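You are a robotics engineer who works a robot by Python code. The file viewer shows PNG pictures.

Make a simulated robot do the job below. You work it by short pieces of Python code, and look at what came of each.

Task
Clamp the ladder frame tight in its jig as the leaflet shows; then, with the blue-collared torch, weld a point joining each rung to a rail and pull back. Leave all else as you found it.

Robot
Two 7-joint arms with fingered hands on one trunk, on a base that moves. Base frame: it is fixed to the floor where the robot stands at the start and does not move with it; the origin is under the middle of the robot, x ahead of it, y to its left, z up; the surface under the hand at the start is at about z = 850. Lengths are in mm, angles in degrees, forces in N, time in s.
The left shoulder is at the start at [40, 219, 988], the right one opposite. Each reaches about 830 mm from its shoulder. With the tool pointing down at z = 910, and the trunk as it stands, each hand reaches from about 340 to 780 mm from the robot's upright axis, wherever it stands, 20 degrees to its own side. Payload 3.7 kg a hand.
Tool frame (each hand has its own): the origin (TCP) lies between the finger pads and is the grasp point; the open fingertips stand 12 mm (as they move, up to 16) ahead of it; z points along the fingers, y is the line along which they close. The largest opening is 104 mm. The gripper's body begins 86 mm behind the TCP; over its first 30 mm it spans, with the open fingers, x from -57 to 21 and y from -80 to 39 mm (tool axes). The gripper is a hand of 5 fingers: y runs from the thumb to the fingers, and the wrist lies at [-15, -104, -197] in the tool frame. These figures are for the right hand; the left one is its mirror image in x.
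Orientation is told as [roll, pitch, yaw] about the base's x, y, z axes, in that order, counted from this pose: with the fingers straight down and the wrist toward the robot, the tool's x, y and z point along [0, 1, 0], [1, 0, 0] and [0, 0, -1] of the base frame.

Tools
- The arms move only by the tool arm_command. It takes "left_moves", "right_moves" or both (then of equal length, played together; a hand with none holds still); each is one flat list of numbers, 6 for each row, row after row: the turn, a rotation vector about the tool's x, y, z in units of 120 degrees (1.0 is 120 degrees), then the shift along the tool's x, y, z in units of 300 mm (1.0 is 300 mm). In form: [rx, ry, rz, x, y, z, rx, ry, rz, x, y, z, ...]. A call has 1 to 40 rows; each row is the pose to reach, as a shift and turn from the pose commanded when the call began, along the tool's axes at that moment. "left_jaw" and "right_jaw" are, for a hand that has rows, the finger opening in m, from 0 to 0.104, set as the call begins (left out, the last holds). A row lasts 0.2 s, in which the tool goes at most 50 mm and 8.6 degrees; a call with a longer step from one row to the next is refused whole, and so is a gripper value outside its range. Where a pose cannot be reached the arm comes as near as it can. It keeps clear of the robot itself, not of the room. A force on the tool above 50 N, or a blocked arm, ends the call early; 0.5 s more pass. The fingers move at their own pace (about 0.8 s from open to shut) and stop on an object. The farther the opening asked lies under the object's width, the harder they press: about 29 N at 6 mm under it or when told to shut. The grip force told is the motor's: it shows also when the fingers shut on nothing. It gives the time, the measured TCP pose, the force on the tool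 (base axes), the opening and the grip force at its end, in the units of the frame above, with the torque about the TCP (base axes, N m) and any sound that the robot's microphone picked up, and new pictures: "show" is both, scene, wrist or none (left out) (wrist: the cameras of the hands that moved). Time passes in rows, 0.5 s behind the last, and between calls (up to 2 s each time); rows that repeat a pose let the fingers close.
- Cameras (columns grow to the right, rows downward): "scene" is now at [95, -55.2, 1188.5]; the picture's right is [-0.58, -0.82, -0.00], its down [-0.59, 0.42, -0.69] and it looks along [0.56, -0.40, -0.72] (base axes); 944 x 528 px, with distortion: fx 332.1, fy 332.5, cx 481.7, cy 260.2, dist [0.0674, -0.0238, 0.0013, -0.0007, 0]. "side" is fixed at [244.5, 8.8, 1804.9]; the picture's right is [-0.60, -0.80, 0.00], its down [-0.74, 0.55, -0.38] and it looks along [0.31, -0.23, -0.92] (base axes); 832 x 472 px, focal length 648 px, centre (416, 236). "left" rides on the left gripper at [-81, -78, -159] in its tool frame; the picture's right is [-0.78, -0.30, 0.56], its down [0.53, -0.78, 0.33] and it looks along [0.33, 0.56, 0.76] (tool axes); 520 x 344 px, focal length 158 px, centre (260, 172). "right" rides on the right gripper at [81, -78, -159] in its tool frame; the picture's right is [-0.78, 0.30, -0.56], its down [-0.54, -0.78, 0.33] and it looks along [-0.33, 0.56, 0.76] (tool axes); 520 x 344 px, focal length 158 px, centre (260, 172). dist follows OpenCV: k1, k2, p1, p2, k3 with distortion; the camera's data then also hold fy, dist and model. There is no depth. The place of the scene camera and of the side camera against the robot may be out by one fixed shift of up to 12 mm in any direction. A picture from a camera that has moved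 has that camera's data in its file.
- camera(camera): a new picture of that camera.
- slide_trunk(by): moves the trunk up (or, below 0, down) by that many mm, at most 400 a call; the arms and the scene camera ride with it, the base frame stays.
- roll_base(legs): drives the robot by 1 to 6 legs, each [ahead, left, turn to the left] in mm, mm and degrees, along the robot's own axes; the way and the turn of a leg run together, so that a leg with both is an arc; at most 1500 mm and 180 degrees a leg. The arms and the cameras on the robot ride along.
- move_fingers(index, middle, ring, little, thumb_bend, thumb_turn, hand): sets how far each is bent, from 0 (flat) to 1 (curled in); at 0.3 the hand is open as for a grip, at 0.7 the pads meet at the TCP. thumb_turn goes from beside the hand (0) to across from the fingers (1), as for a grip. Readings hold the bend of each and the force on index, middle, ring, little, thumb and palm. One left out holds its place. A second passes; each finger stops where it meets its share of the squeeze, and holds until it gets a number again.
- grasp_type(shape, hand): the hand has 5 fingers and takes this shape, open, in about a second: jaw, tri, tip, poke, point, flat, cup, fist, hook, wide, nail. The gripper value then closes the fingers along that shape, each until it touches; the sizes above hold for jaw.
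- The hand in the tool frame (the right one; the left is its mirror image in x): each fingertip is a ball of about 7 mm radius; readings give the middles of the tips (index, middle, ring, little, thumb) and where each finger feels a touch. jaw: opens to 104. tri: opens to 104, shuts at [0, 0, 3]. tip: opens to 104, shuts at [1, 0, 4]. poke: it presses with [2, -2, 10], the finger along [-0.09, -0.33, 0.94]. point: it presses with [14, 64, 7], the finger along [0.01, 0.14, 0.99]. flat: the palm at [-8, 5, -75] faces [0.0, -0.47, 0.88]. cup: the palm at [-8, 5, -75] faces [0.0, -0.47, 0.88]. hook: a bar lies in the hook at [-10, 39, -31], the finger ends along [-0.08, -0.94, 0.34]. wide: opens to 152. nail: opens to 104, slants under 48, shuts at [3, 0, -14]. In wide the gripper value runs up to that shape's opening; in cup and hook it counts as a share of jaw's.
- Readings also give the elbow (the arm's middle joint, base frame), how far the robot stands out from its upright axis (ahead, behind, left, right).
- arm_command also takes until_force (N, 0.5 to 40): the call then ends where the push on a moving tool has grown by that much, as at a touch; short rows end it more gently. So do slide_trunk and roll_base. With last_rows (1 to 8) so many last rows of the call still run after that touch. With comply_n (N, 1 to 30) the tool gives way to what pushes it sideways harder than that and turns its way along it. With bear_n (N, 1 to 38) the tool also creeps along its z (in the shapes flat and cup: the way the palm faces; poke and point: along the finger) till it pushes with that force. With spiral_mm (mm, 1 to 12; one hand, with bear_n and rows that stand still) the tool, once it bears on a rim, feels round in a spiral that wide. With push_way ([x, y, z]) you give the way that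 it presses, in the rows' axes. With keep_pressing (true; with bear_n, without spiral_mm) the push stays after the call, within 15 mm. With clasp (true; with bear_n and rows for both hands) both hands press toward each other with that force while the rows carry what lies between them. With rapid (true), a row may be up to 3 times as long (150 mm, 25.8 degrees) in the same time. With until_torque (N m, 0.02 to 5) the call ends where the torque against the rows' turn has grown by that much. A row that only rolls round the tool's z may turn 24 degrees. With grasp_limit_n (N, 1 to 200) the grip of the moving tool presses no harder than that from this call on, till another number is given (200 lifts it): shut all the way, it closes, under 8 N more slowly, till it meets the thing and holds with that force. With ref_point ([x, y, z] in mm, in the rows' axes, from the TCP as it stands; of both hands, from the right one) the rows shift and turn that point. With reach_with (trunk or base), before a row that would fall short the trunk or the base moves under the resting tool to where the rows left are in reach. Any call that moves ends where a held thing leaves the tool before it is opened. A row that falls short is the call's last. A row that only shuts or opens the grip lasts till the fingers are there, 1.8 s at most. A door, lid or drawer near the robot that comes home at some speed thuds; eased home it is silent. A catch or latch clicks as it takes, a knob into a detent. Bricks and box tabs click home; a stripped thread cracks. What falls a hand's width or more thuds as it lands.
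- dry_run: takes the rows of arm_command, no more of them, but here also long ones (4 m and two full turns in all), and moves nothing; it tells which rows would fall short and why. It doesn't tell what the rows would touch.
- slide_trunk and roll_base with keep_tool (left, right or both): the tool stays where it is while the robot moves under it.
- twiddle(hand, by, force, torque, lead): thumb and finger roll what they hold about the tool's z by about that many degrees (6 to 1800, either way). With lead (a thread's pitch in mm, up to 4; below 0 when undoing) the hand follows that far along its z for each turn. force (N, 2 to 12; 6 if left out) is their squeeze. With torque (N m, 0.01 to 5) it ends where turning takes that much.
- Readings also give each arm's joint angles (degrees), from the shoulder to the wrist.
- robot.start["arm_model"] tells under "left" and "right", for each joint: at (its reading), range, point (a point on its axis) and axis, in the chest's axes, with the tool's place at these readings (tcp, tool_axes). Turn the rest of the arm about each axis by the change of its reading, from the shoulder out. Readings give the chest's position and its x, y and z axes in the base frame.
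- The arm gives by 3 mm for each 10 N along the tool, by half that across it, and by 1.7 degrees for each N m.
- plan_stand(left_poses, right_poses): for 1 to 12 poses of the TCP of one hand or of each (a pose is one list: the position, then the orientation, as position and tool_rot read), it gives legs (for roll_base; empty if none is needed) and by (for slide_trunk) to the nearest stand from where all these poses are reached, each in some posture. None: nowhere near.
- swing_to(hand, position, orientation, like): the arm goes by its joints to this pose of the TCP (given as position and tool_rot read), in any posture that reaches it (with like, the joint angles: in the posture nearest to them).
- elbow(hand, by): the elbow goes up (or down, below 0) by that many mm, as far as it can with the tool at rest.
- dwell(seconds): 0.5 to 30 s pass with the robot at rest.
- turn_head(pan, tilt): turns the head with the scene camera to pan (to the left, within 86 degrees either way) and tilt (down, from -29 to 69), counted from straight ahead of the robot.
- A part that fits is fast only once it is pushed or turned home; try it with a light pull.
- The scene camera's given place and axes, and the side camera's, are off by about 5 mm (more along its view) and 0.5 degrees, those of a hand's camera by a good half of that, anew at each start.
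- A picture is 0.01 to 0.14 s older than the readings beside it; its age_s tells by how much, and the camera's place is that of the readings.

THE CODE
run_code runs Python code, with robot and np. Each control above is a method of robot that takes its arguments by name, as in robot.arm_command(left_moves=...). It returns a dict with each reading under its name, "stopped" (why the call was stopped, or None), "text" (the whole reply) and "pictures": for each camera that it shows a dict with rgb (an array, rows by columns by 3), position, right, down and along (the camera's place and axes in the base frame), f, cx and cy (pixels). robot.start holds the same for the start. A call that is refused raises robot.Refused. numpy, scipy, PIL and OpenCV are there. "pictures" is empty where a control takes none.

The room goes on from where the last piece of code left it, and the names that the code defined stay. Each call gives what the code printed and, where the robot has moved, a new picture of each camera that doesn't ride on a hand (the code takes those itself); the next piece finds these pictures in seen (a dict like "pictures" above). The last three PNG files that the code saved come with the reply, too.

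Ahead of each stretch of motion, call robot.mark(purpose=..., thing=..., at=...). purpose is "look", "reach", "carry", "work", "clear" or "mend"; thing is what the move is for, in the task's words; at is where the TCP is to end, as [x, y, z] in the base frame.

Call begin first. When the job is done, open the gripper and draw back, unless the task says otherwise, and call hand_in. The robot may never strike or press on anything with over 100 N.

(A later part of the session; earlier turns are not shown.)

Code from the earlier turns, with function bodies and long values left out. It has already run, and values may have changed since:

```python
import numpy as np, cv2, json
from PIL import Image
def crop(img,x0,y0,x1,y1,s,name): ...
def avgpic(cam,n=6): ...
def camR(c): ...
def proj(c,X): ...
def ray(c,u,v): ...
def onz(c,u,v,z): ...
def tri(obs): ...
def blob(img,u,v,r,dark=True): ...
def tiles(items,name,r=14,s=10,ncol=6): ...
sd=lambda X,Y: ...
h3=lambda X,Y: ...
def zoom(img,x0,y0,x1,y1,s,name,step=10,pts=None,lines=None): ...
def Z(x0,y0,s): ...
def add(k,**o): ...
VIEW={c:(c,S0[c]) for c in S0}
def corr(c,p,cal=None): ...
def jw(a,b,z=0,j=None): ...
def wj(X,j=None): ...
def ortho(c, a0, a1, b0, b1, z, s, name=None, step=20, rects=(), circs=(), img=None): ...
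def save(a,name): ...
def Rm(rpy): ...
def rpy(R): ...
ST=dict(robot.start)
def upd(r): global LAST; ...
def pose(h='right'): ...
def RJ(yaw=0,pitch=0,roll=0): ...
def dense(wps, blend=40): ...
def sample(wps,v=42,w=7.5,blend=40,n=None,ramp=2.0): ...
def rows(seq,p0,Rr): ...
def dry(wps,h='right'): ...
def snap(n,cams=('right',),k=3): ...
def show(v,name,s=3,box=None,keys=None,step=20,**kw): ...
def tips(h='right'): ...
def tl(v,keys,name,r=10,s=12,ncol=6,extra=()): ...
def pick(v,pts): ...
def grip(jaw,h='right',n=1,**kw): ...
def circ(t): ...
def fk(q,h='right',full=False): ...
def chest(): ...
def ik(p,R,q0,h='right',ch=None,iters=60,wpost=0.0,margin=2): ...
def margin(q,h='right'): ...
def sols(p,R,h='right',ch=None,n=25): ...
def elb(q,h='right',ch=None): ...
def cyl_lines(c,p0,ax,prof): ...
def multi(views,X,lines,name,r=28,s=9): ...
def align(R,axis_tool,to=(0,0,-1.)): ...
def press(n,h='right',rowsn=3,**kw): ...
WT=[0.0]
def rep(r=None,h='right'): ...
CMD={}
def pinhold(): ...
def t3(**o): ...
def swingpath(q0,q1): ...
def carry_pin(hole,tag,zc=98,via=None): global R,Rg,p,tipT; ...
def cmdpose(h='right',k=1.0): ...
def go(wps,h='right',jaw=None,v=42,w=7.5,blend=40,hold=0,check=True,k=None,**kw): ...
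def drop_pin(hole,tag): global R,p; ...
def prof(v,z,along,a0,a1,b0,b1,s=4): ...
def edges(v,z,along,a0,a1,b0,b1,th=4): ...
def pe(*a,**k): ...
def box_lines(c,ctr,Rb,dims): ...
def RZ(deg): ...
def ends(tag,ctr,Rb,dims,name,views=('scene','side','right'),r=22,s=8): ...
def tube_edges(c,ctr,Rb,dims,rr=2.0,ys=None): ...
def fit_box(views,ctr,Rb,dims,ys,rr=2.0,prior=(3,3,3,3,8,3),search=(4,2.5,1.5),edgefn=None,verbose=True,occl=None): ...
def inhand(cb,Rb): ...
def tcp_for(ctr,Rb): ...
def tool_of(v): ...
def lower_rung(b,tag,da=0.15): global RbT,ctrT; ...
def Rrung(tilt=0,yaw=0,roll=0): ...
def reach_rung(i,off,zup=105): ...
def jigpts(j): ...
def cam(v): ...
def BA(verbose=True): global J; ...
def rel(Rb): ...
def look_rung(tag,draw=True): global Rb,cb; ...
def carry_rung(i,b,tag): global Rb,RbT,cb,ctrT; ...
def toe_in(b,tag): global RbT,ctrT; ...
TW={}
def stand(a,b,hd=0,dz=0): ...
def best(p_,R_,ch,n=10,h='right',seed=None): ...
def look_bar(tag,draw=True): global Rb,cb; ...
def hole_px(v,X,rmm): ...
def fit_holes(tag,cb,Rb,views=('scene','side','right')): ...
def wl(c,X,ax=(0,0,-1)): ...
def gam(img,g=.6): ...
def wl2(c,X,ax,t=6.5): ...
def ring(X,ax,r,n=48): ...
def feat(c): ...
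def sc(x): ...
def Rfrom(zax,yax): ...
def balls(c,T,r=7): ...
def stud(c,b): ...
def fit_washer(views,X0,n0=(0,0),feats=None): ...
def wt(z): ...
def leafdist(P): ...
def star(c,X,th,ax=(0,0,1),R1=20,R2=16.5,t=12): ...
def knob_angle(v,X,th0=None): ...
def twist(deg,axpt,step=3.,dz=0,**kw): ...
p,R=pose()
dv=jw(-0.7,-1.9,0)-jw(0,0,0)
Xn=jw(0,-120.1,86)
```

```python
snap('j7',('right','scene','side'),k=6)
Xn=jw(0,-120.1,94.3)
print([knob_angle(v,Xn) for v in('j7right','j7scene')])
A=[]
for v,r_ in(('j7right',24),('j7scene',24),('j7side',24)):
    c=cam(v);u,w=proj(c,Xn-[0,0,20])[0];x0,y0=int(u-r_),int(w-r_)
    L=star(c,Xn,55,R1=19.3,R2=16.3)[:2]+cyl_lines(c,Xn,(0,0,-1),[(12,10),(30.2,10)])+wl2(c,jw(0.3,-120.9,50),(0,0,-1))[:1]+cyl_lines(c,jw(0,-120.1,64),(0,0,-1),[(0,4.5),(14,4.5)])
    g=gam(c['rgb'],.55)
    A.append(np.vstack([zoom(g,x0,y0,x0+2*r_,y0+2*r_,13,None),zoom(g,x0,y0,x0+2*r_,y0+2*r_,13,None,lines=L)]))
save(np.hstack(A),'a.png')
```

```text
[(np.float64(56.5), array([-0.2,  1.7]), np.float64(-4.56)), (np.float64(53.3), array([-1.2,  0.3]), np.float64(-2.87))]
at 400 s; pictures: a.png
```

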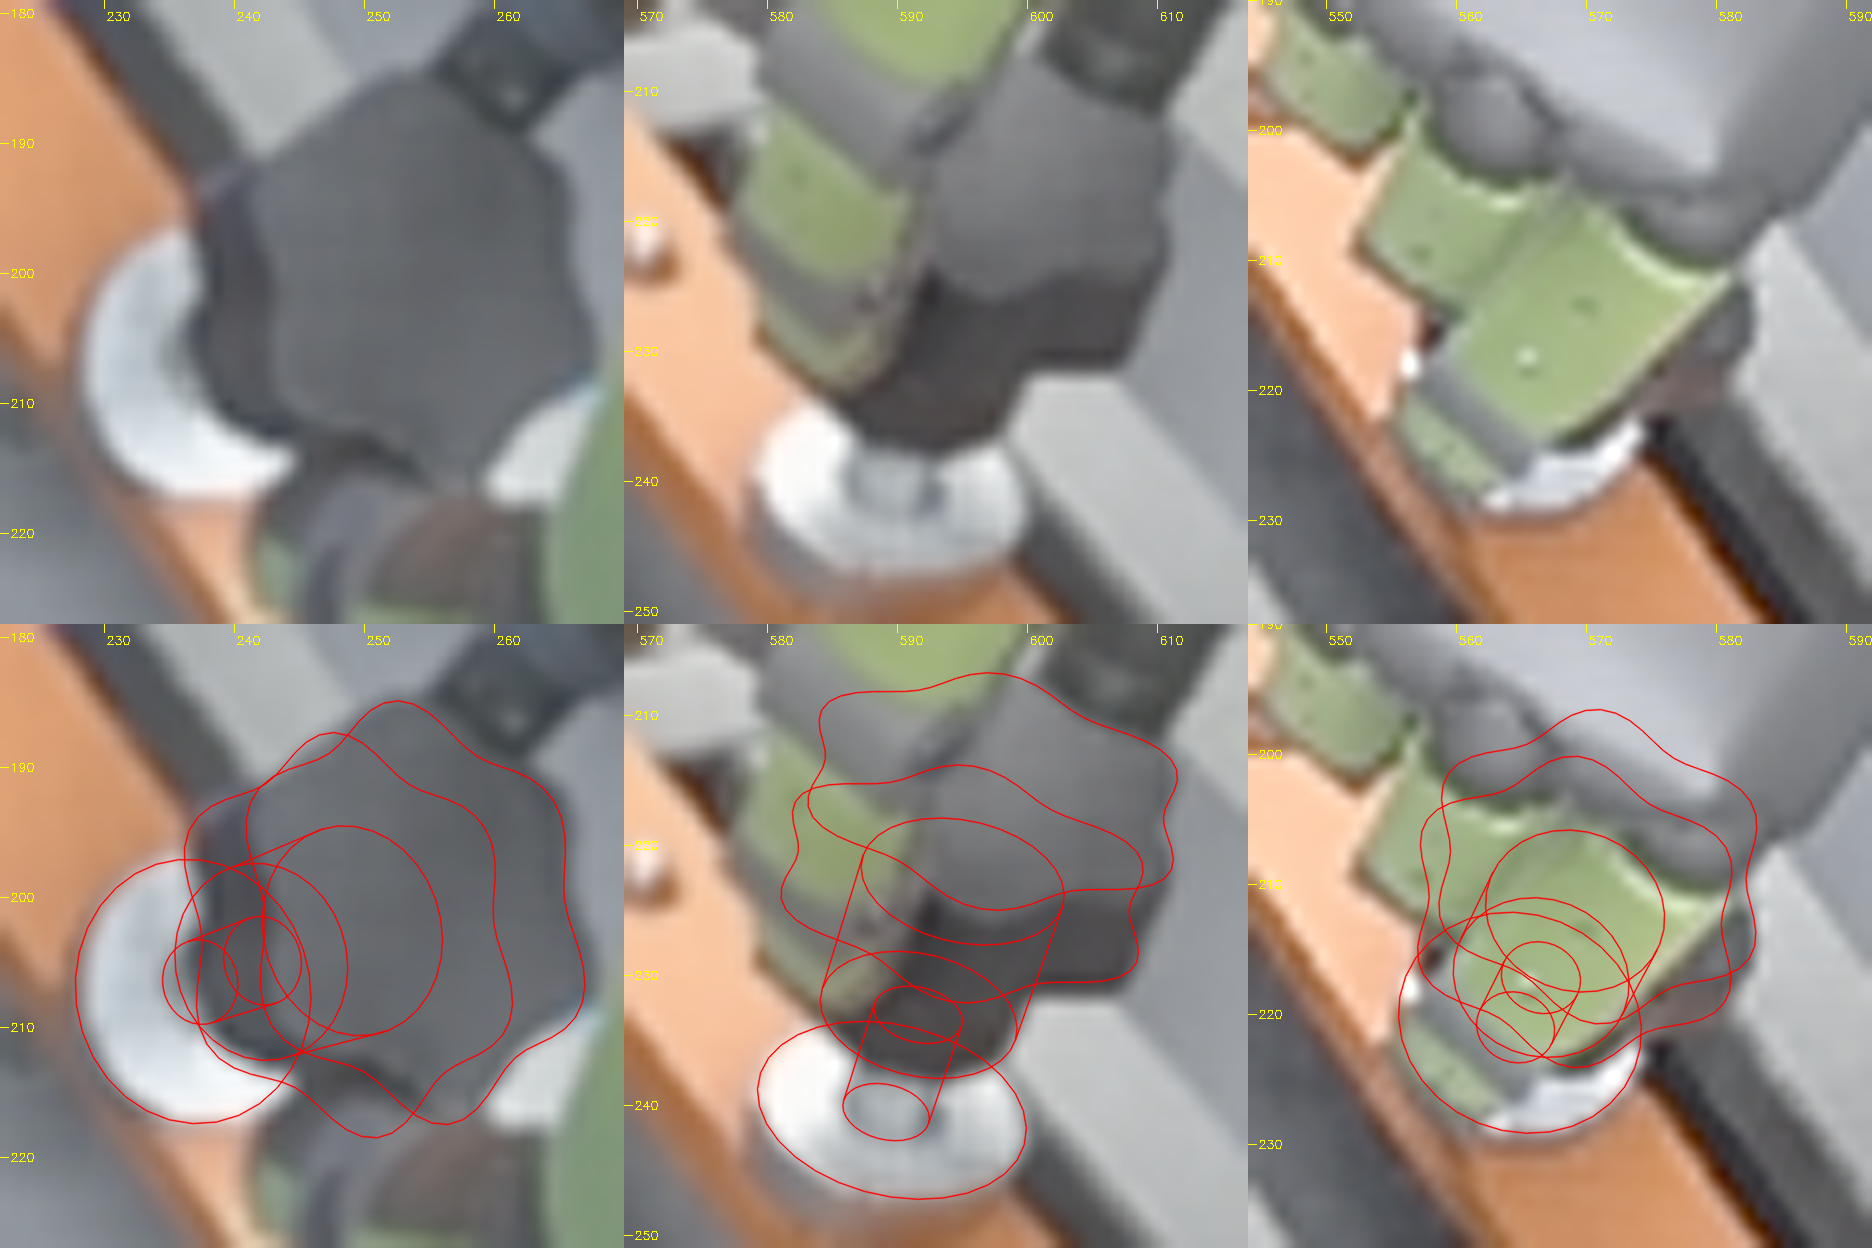

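```python
p,R=pose()
offs=[(-.6,0),(-1.2,0),(-1.2,-.6),(-.8,-1.1),(-.1,-1.1),(0,-.5),(-.4,-.2),(-.4,-.2)]
seq=[(p+(jw(a,b,0)-jw(0,0,0)),R) for a,b in offs]
r=upd(robot.arm_command(right_moves=rows(seq,p,R),bear_n=1.5));rep(r);CMD['right']=None
print(ST.get('right_touch'))
snap('j8',('right','scene','side'))
Xn=jw(0,-120.1,wj(pose()[0])[2]+3.3)
print([knob_angle(v,Xn) for v in('j8right','j8scene')])
multi(['j8right','j8scene','j8side'],Xn-[0,0,15],lambda c:star(c,Xn,55,R1=19.3,R2=16.3)[:2]+cyl_lines(c,Xn,(0,0,-1),[(12,10),(30.2,10)]),'a.png',r=25,s=12)
```

```text
t 401.6 | jig [   0.3 -119.6   86.5] rot [ -0.2   0.2 115. ] F [0.0, 0.6, -1.1] T [0.01, 0.02, -0.03] gap 30.6 grip 11.2 ff [10.5, 0.0, 0.0, 0.1, 10.5, 0.0]  
     {'right_touch': [[0.4, 17.4, 4.4], None, None, None, [0.0, -19.1, 3.4]]}
[[0.4, 17.4, 4.4], None, None, None, [0.0, -19.1, 3.4]]
[(np.float64(55.9), array([-1.6, -0.5]), np.float64(-4.46)), (np.float64(54.4), array([-1.3, -0.4]), np.float64(-2.9))]
at 402 s; pictures: scene, side, a.png
```

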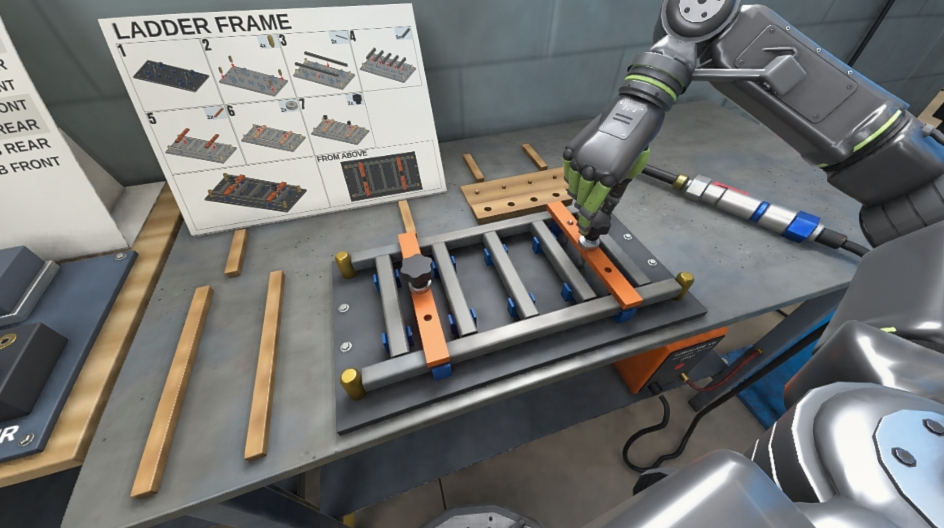

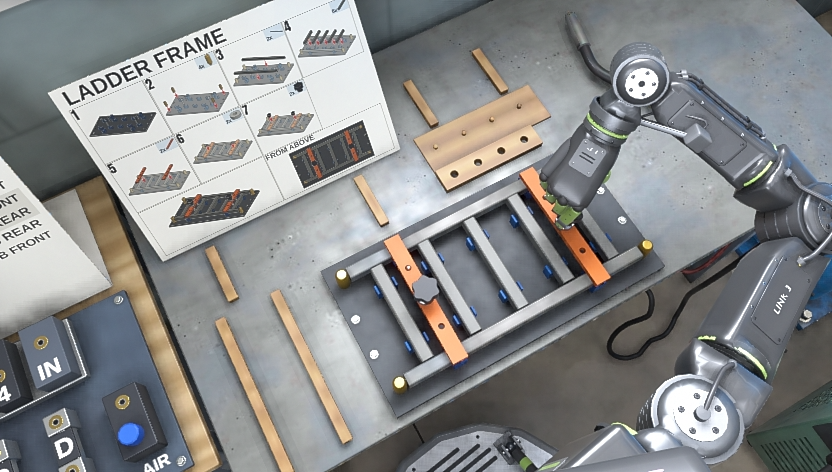

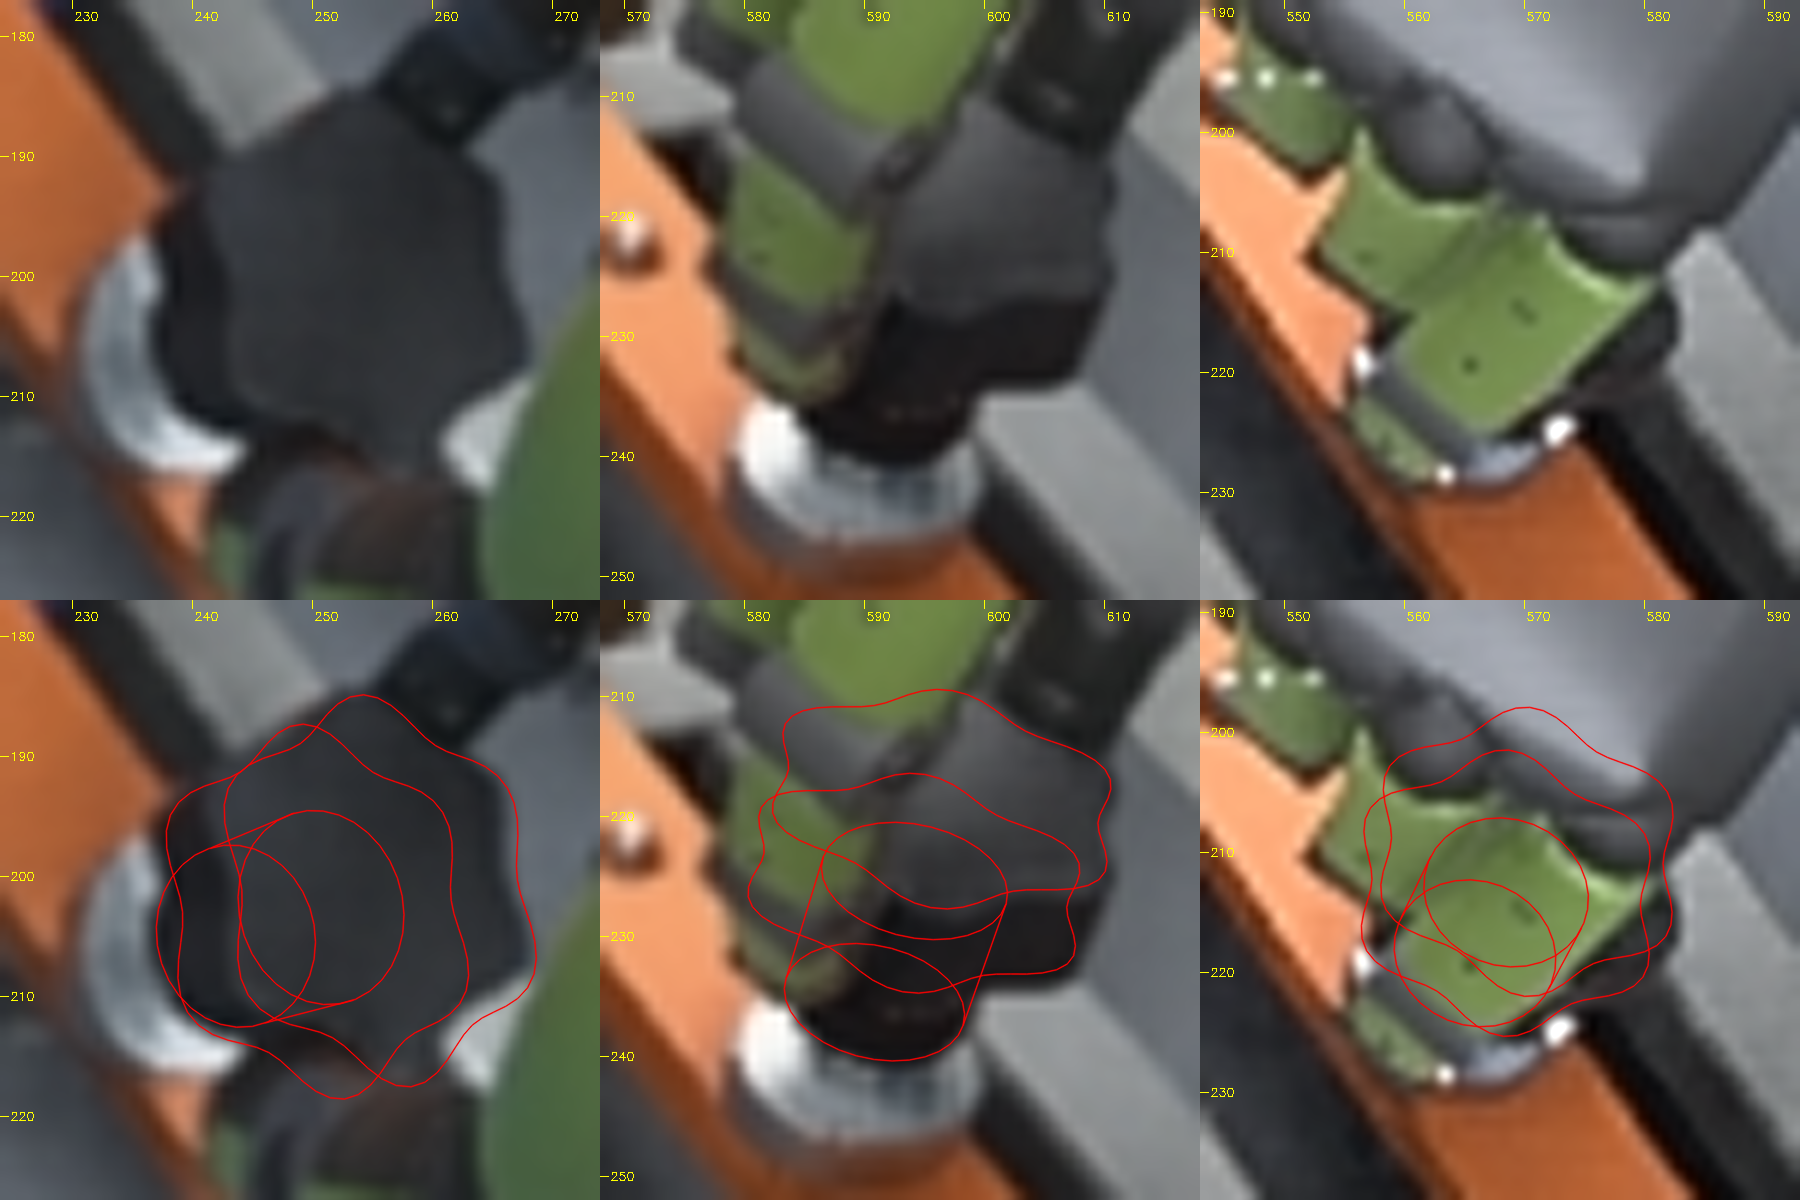

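```python
p,R=pose();CMD['right']=None
dv=jw(0.5,0.2,0)-jw(0,0,0)
go([(p+dv+[0,0,-8],R)],v=3,until_force=2.5,k=1)
snap('j9',('right','scene','side'))
Xn=jw(0,-120.1,86)
print([knob_angle(v,Xn) for v in('j9right','j9scene')])
multi(['j9right','j9scene','j9side'],Xn-[0,0,15],lambda c:star(c,Xn,55,R1=19.3,R2=16.3)[:2]+cyl_lines(c,Xn,(0,0,-1),[(12,10),(30.2,10)]),'a.png',r=25,s=12)
```

```text
t 402.9 | jig [   1.7 -119.5   83. ] rot [ -0.2   0.1 115. ] F [1.2, 0.2, -1.9] T [0.04, 0.03, -0.02] gap 30.4 grip 10.8 ff [10.5, 0.0, 0.0, 0.1, 10.2, 0.0] | stop stopped in row 4 (right hand): the force on the tool changed by as much as was asked; the commanded pose now lies on the row's line, as far along as the tool got
     {'right_touch': [[1.2, 17.8, 3.9], None, None, None, [0.2, -19.2, 2.8]]}
[(np.float64(55.1), array([1. , 0.2]), np.float64(-4.19)), (np.float64(55.0), array([ 0.2, -1.1]), np.float64(-2.64))]
at 403 s; pictures: scene, side, a.png
```

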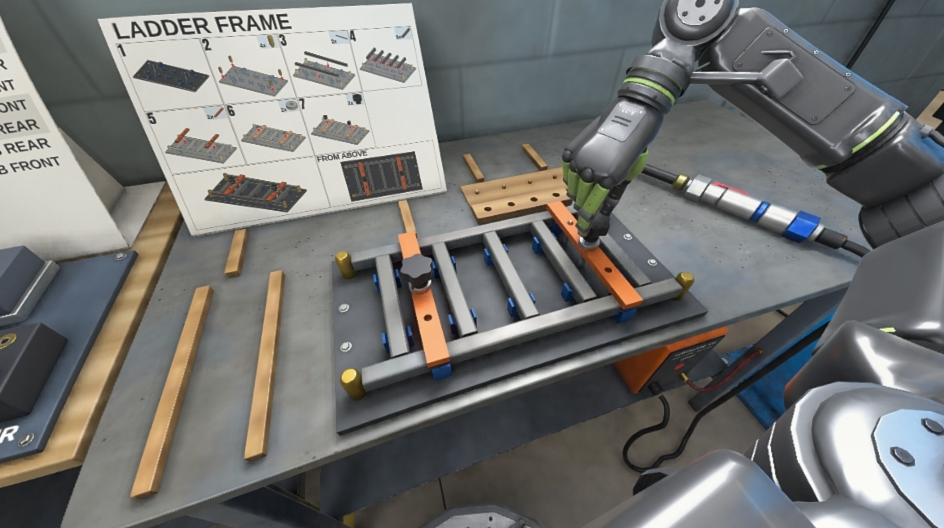

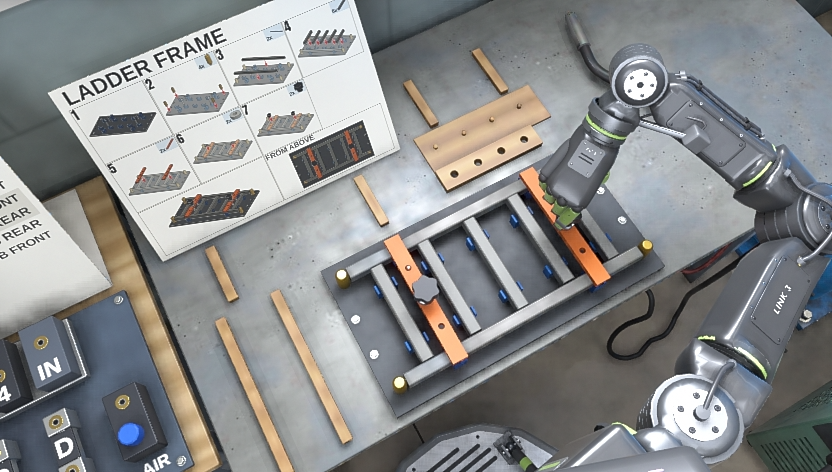

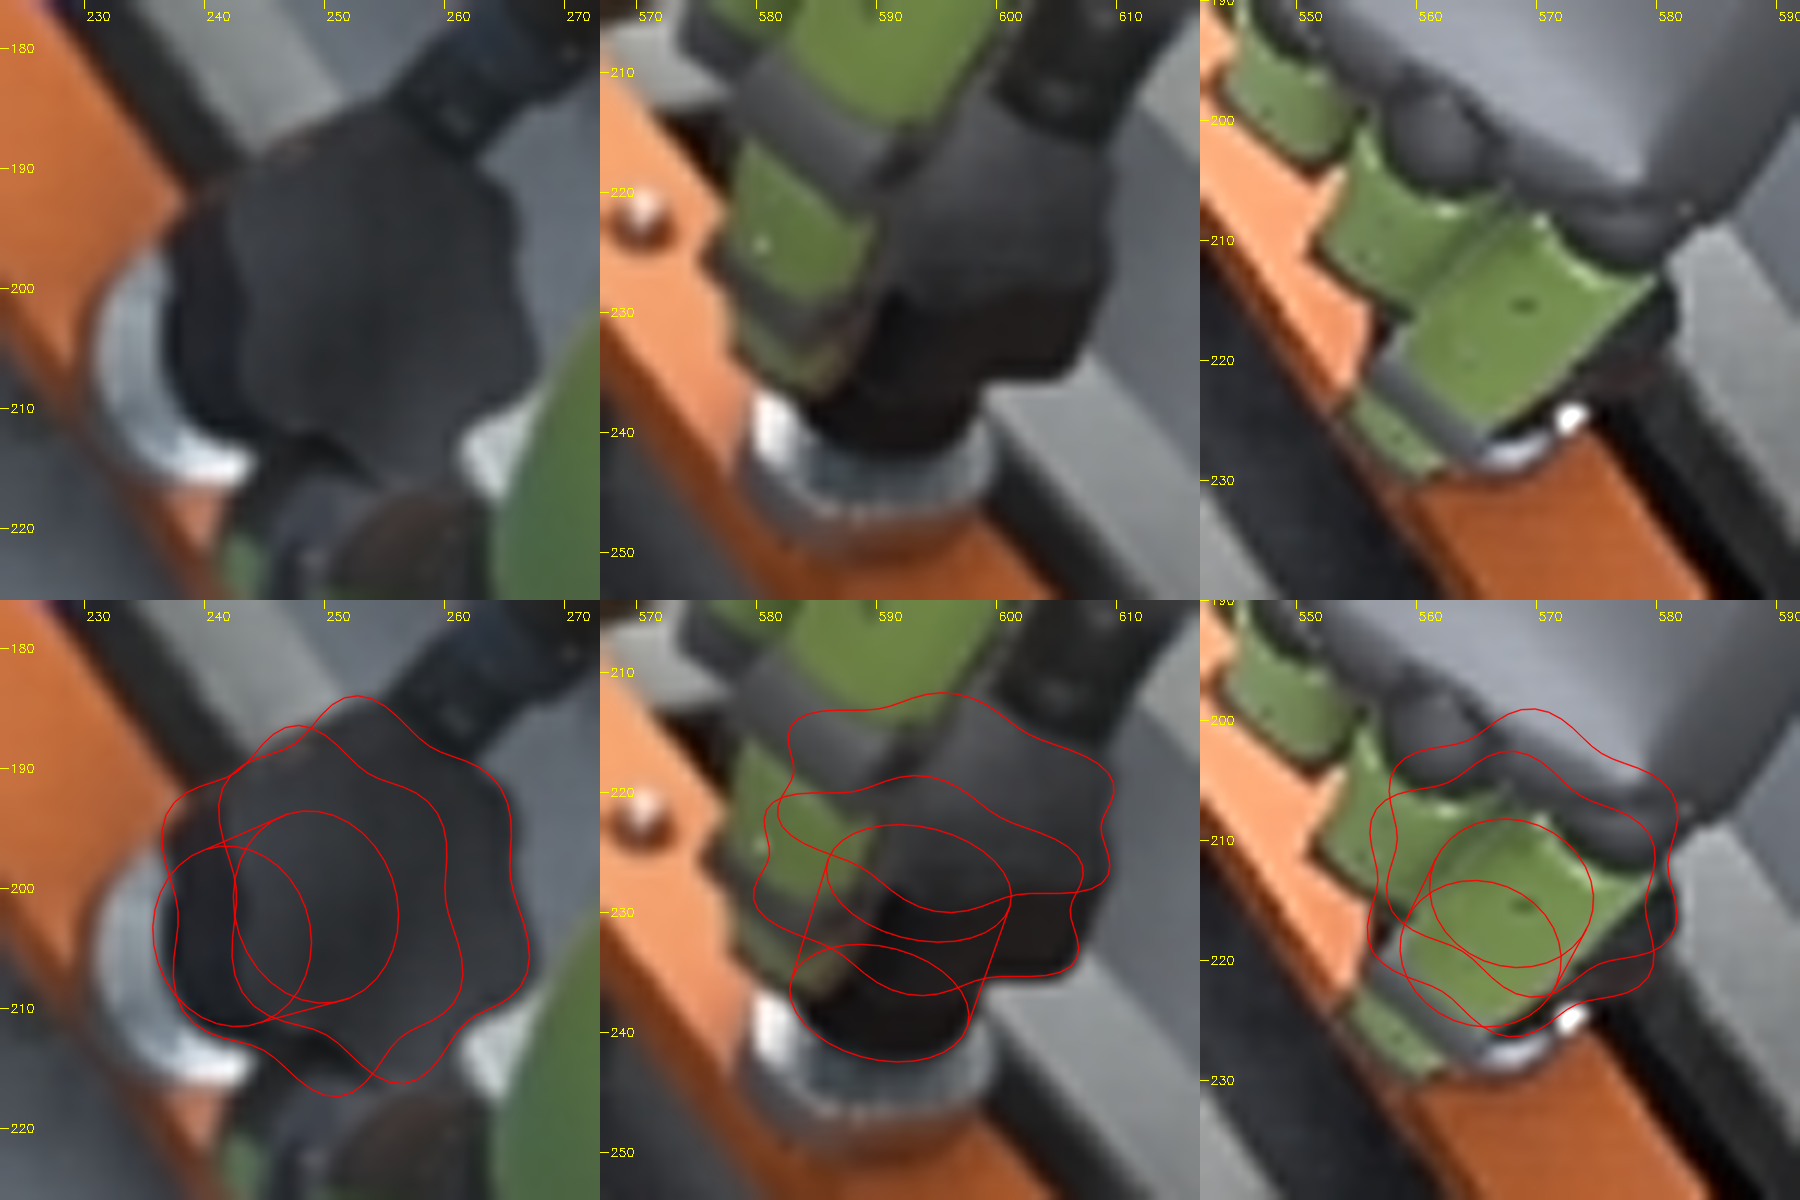

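```python
robot.mark(purpose='work',thing='star knob 2 (screw down)',at=[float(x) for x in jw(1,-119.5,77)])
WT[0]=0
r=upd(robot.twiddle(hand='right',by=1400,force=7,torque=0.2,lead=2.0));CMD['right']=None
rep(r)
snap('ja',('right','scene','side'))
Xn=jw(0,-120.4,80.2)
ka=[knob_angle(v,Xn) for v in('jaright','jascene')];print(ka)
multi(['jaright','jascene','jaside'],Xn-[0,0,15],lambda c:star(c,Xn,ka[0][0],R1=19.3,R2=16.3)[:2]+cyl_lines(c,Xn,(0,0,-1),[(12,10),(30.2,10)]),'a.png',r=25,s=12)
```

```text
t 478.5 | jig [   0.2 -117.7   76.9] rot [-0.2 -0.2 58.8] F [0.3, -0.8, -0.2] T [-0.01, 0.0, -0.01] gap 44.1 grip 0.0 ff [0.1, 0.1, 0.0, 0.0, 0.0, 0.0] | stop the twist at the wrist rose to the torque asked for
     {'right_mean force': [0.25, -0.2, 0.27], 'fingers rolled': 1144.0, 'strokes': 31}
[(np.float64(50.7), array([-0.1,  0. ]), np.float64(-4.15)), (np.float64(50.8), array([-0.1,  0.1]), np.float64(-3.35))]
at 479 s; pictures: scene, side, a.png
```

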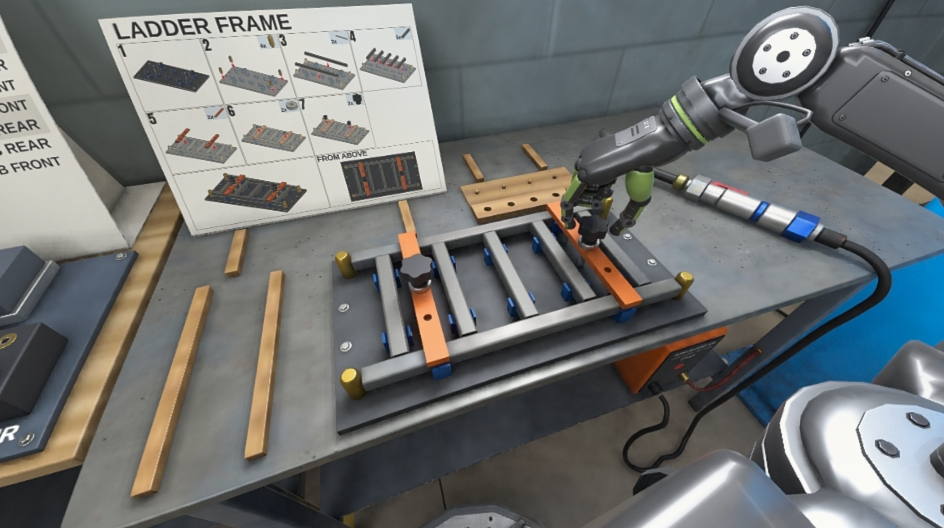

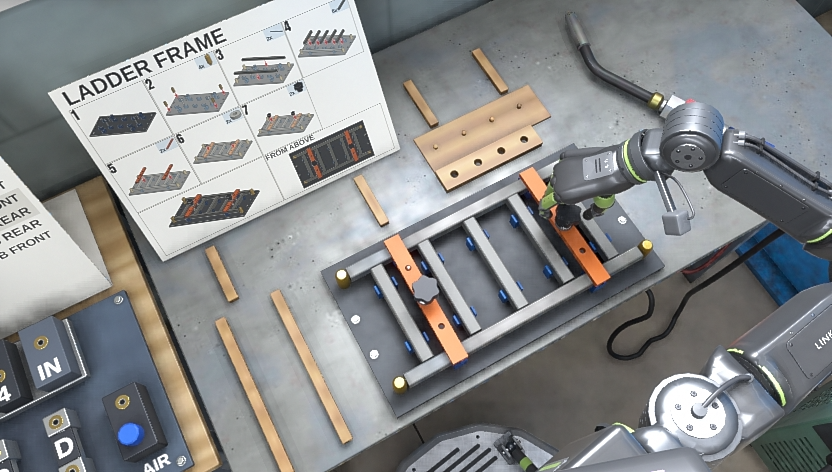

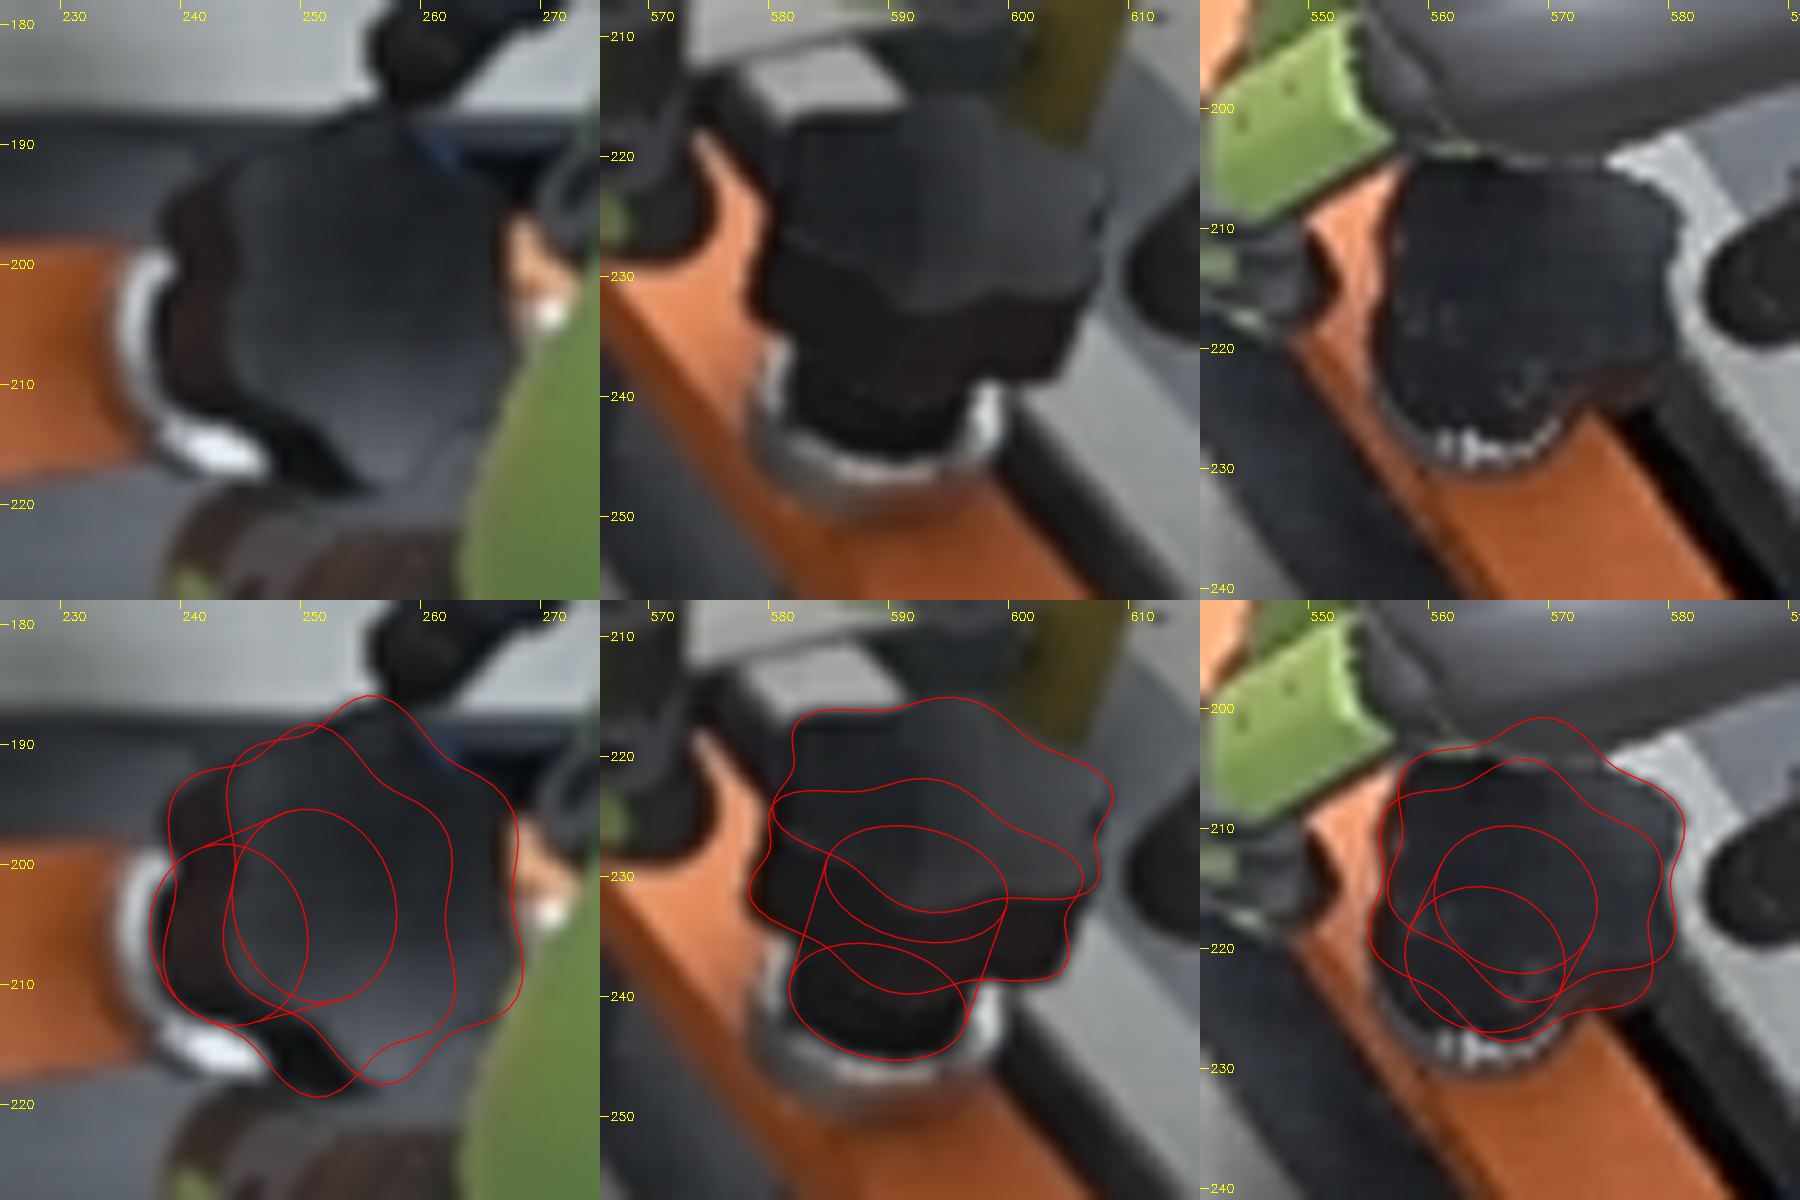

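```python
Ry=RJ(92)
kc=jw(-0.1,-120.4,77)
go([(kc-Ry@np.array([0.4,-1.2,0]),Ry)],v=10,w=8,k=1)
r=upd(robot.arm_command(right_moves=[0.]*6,right_jaw=.010,grasp_limit_n=200));rep(r);print(ST.get('right_touch'),ST['right_fingertips'])
twist(55,kc,step=5,until_torque=0.8)
print(ST.get('right_touch'),ST['right_fingertips'],[l for l in LAST['text'].split('\n') if 'sound' in l or 'hear' in l])
snap('jb',('right','scene'))
ka=[knob_angle(v,Xn) for v in('jbright','jbscene')];print(ka)
multi(['jbright','jbscene'],Xn-[0,0,15],lambda c:star(c,Xn,ka[0][0],R1=19.3,R2=16.3)[:1],'a.png',r=25,s=12)
```

```text
t 480.2 | jig [  -1.6 -119.1   76.9] rot [-0.1 -0.2 91.8] F [0.6, 0.9, -0.2] T [-0.05, 0.01, 0.0] gap 44.2 grip 0.0 ff [0.0, 0.0, 0.0, 0.1, 0.0, 0.1]  
t 481.3 | jig [  -1.4 -119.2   76.7] rot [ 0.  -0.1 91.8] F [0.0, -1.9, 1.0] T [-0.01, 0.02, -0.01] gap 27.9 grip 28.1 ff [27.9, 0.1, 0.0, 0.0, 28.5, 0.0]  
     {'right_mean force': [-0.23, -0.03, 0.3], 'right_touch': [[0.2, 17.9, 3.4], None, None, None, [-0.3, -18.9, 3.3]]}
[[0.2, 17.9, 3.4], None, None, None, [-0.3, -18.9, 3.3]] [[1.3, 21.0, 4.0], [-7.5, -3.8, -51.9], [-25.3, -6.9, -60.2], [-35.7, -8.5, -65.7], [-0.8, -23.0, 2.8]]
t 485.4 | jig [  -0.9 -114.7   77.6] rot [ 0.4  0.  38.4] F [-7.6, 4.5, -0.1] T [0.02, -0.02, 0.74] gap 24.7 grip 29.0 ff [36.3, 0.1, 0.0, 0.0, 30.2, 0.1]  
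     {'right_touch': [[0.5, 17.1, 3.5], None, None, None, [-2.2, -18.3, 2.7]]}
[[0.5, 17.1, 3.5], None, None, None, [-2.2, -18.3, 2.7]] [[1.9, 19.5, 4.4], [-8.2, -2.3, -57.5], [-24.5, -5.0, -65.1], [-36.6, -5.8, -69.9], [-1.6, -23.8, 3.6]] []
[(np.float64(27.1), array([0.6, 0.4]), np.float64(-3.5)), (np.float64(26.1), array([0.5, 0.3]), np.float64(-2.89))]
at 485 s; pictures: scene, side, a.png
```

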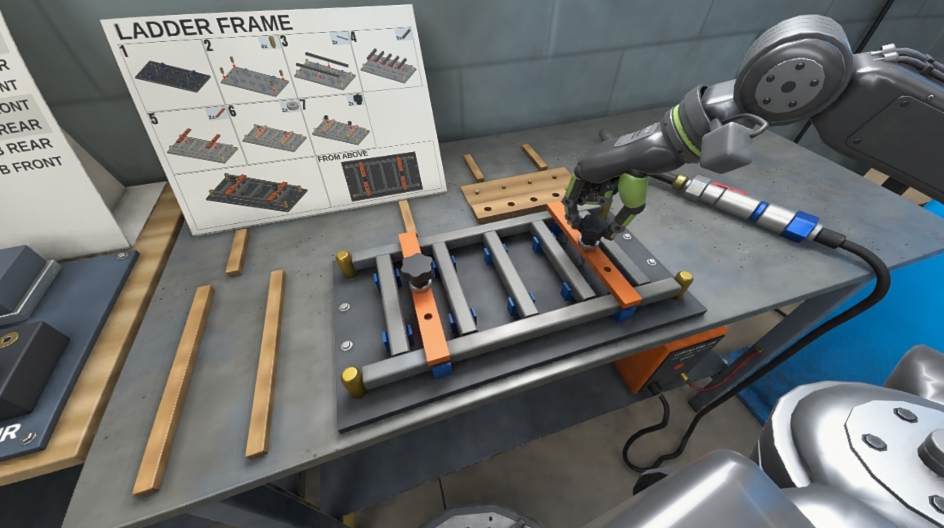

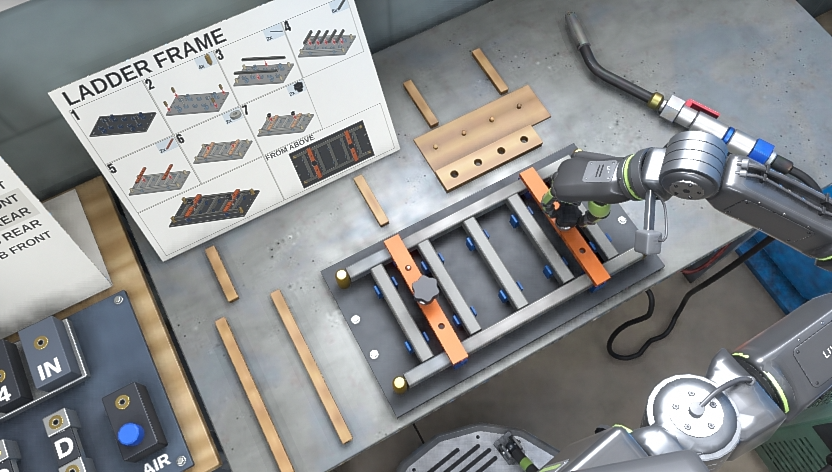

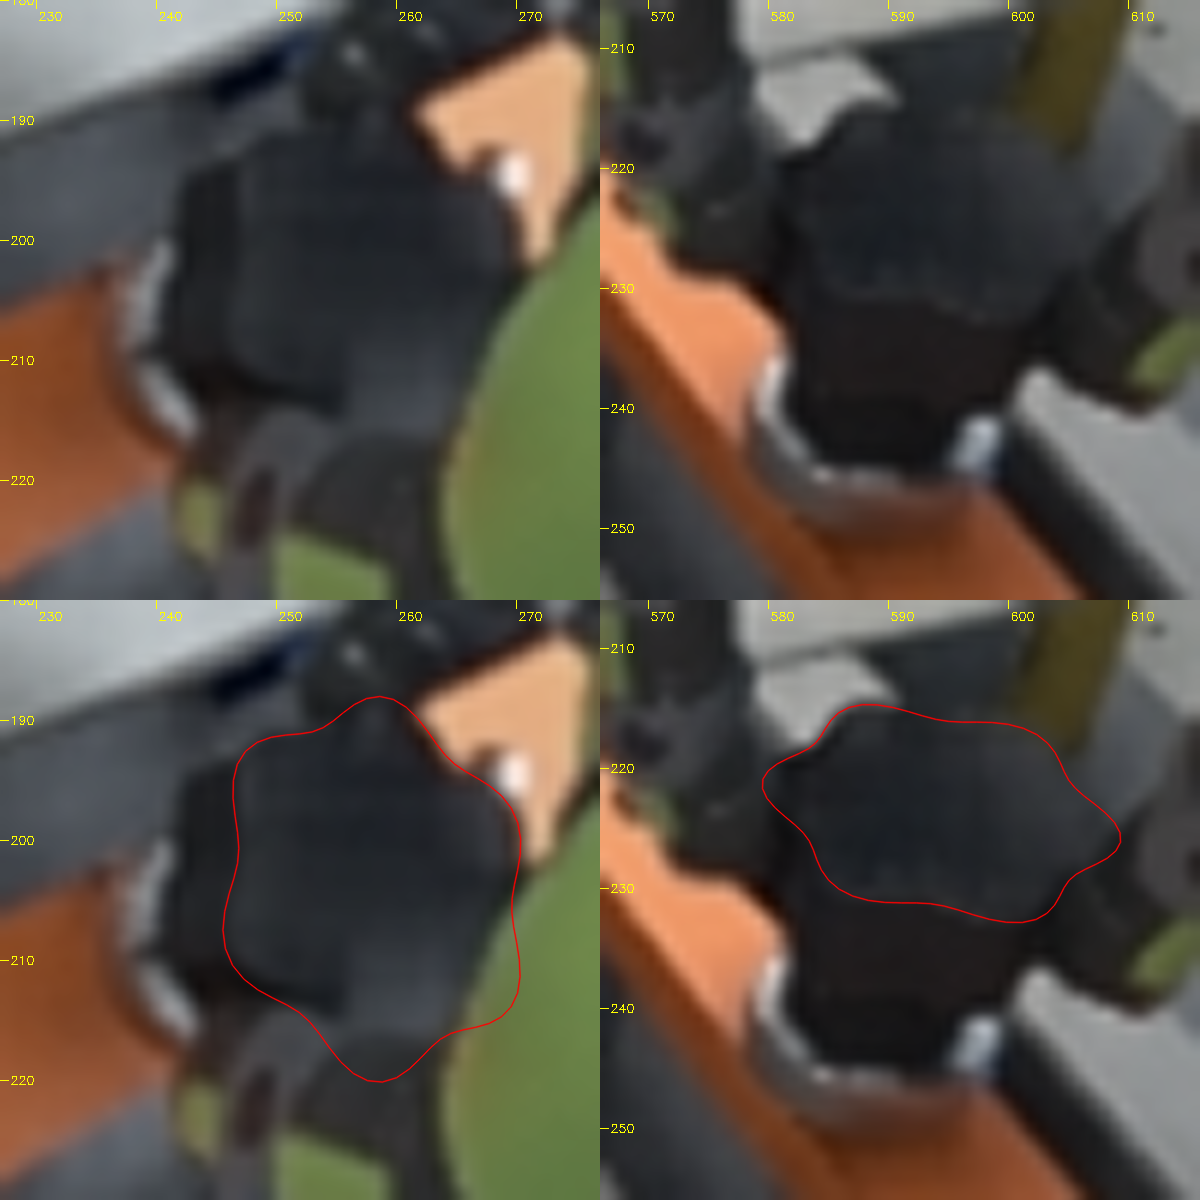

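```python
snap('t0',('scene','side'),k=4)
print([k for k in VIEW if k.endswith('side')][:80])
c=cam('t0scene');Image.fromarray(zoom(gam(c['rgb'],.8),660,150,860,270,9,None)).save('p1.png')
c=cam('w1side');Image.fromarray(zoom(gam(c['rgb'],.8),630,75,810,195,10,None)).save('p2.png')
c=cam('w1side');Image.fromarray(zoom(gam(c['rgb'],.8),555,0,675,120,10,None)).save('p3.png')
print({k:wj(v).round(1) for k,v in TW.items()})
print(robot.start['arm_model']['right'])
```

```text
['side', 'p1side', 'p4side', 'p5side', 'p6side', 'p7side', 'p8side', 'p9side', 'p11side', 'r2side', 'r3side', 'r4side', 'r5side', 'r6side', 'g1side', 'g2side', 'g3side', 'g4side', 'g5side', 'g6side', 'g7side', 'g8side', 'g9side', 'g10side', 'g11side', 'g12side', 'g13side', 'h1side', 'h2side', 'b1side', 'b2side', 'b3side', 'b4side', 'b5side', 'w1side', 'w1cside', 'w1eside', 'n0side', 'n1side', 'n5side', 'n6side', 'n7side', 'n8side', 'm0side', 'm1side', 'm2side', 'm3side', 'm4side', 'm5side', 'm6side', 'k0side', 'k3side', 'k4side', 'k5side', 'k6side', 'j0side', 'j3side', 'j5side', 'j6side', 'j7side', 'j8side', 'j9side', 'jaside', 't0side']
{'tip': array([ 350. , -376.1,    9.8]), 'nozzle back': array([ 275.8, -355.5,   11.2]), 'brass': array([ 122.6, -398.6,    8.2]), 'blue ring': array([   7.5, -457.9,    9.1]), 'bluehex mid': array([ -42.2, -486.5,    8.2]), 'boot end': array([ -89.6, -504.8,   11.5]), 'trig front top': array([  91.7, -446.3,   16.2])}
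{'at': [32.64, 118.72, 14.02, 106.29, 119.85, -89.89, 20.88], 'range': [[-66.0, 170.0], [-23.0, 147.0], [-147.0, 147.0], [2.0, 144.0], [-164.0, 164.0], [-115.0, 115.0], [-172.0, 172.0]], 'point': [[39.4, -148.6, 0.9], [39.4, -217.1, 1.1], [14.8, -300.5, 39.7], [-28.8, -492.7, 144.0], [40.1, -475.2, 208.2], [188.8, -403.8, 319.8], [221.9, -403.9, 275.9]], 'axis': [[0.0, -1.0, 0.002], [-0.8418, -0.0011, -0.5398], [-0.2594, -0.8761, 0.4063], [-0.6632, 0.4675, 0.5845], [0.7466, 0.3589, 0.5602], [0.2849, -0.9334, 0.2182], [0.6027, -0.0026, -0.798]], 'slides': [False, False, False, False, False, False, False], 'tcp': [293.4, -389.4, 122.6], 'tool_axes': [[-0.0005, 1.0, -0.0036], [1.0, 0.0005, 0.0011], [0.0011, -0.0036, -1.0]]}
at 485 s; pictures: p1.png, p2.png, p3.png
```

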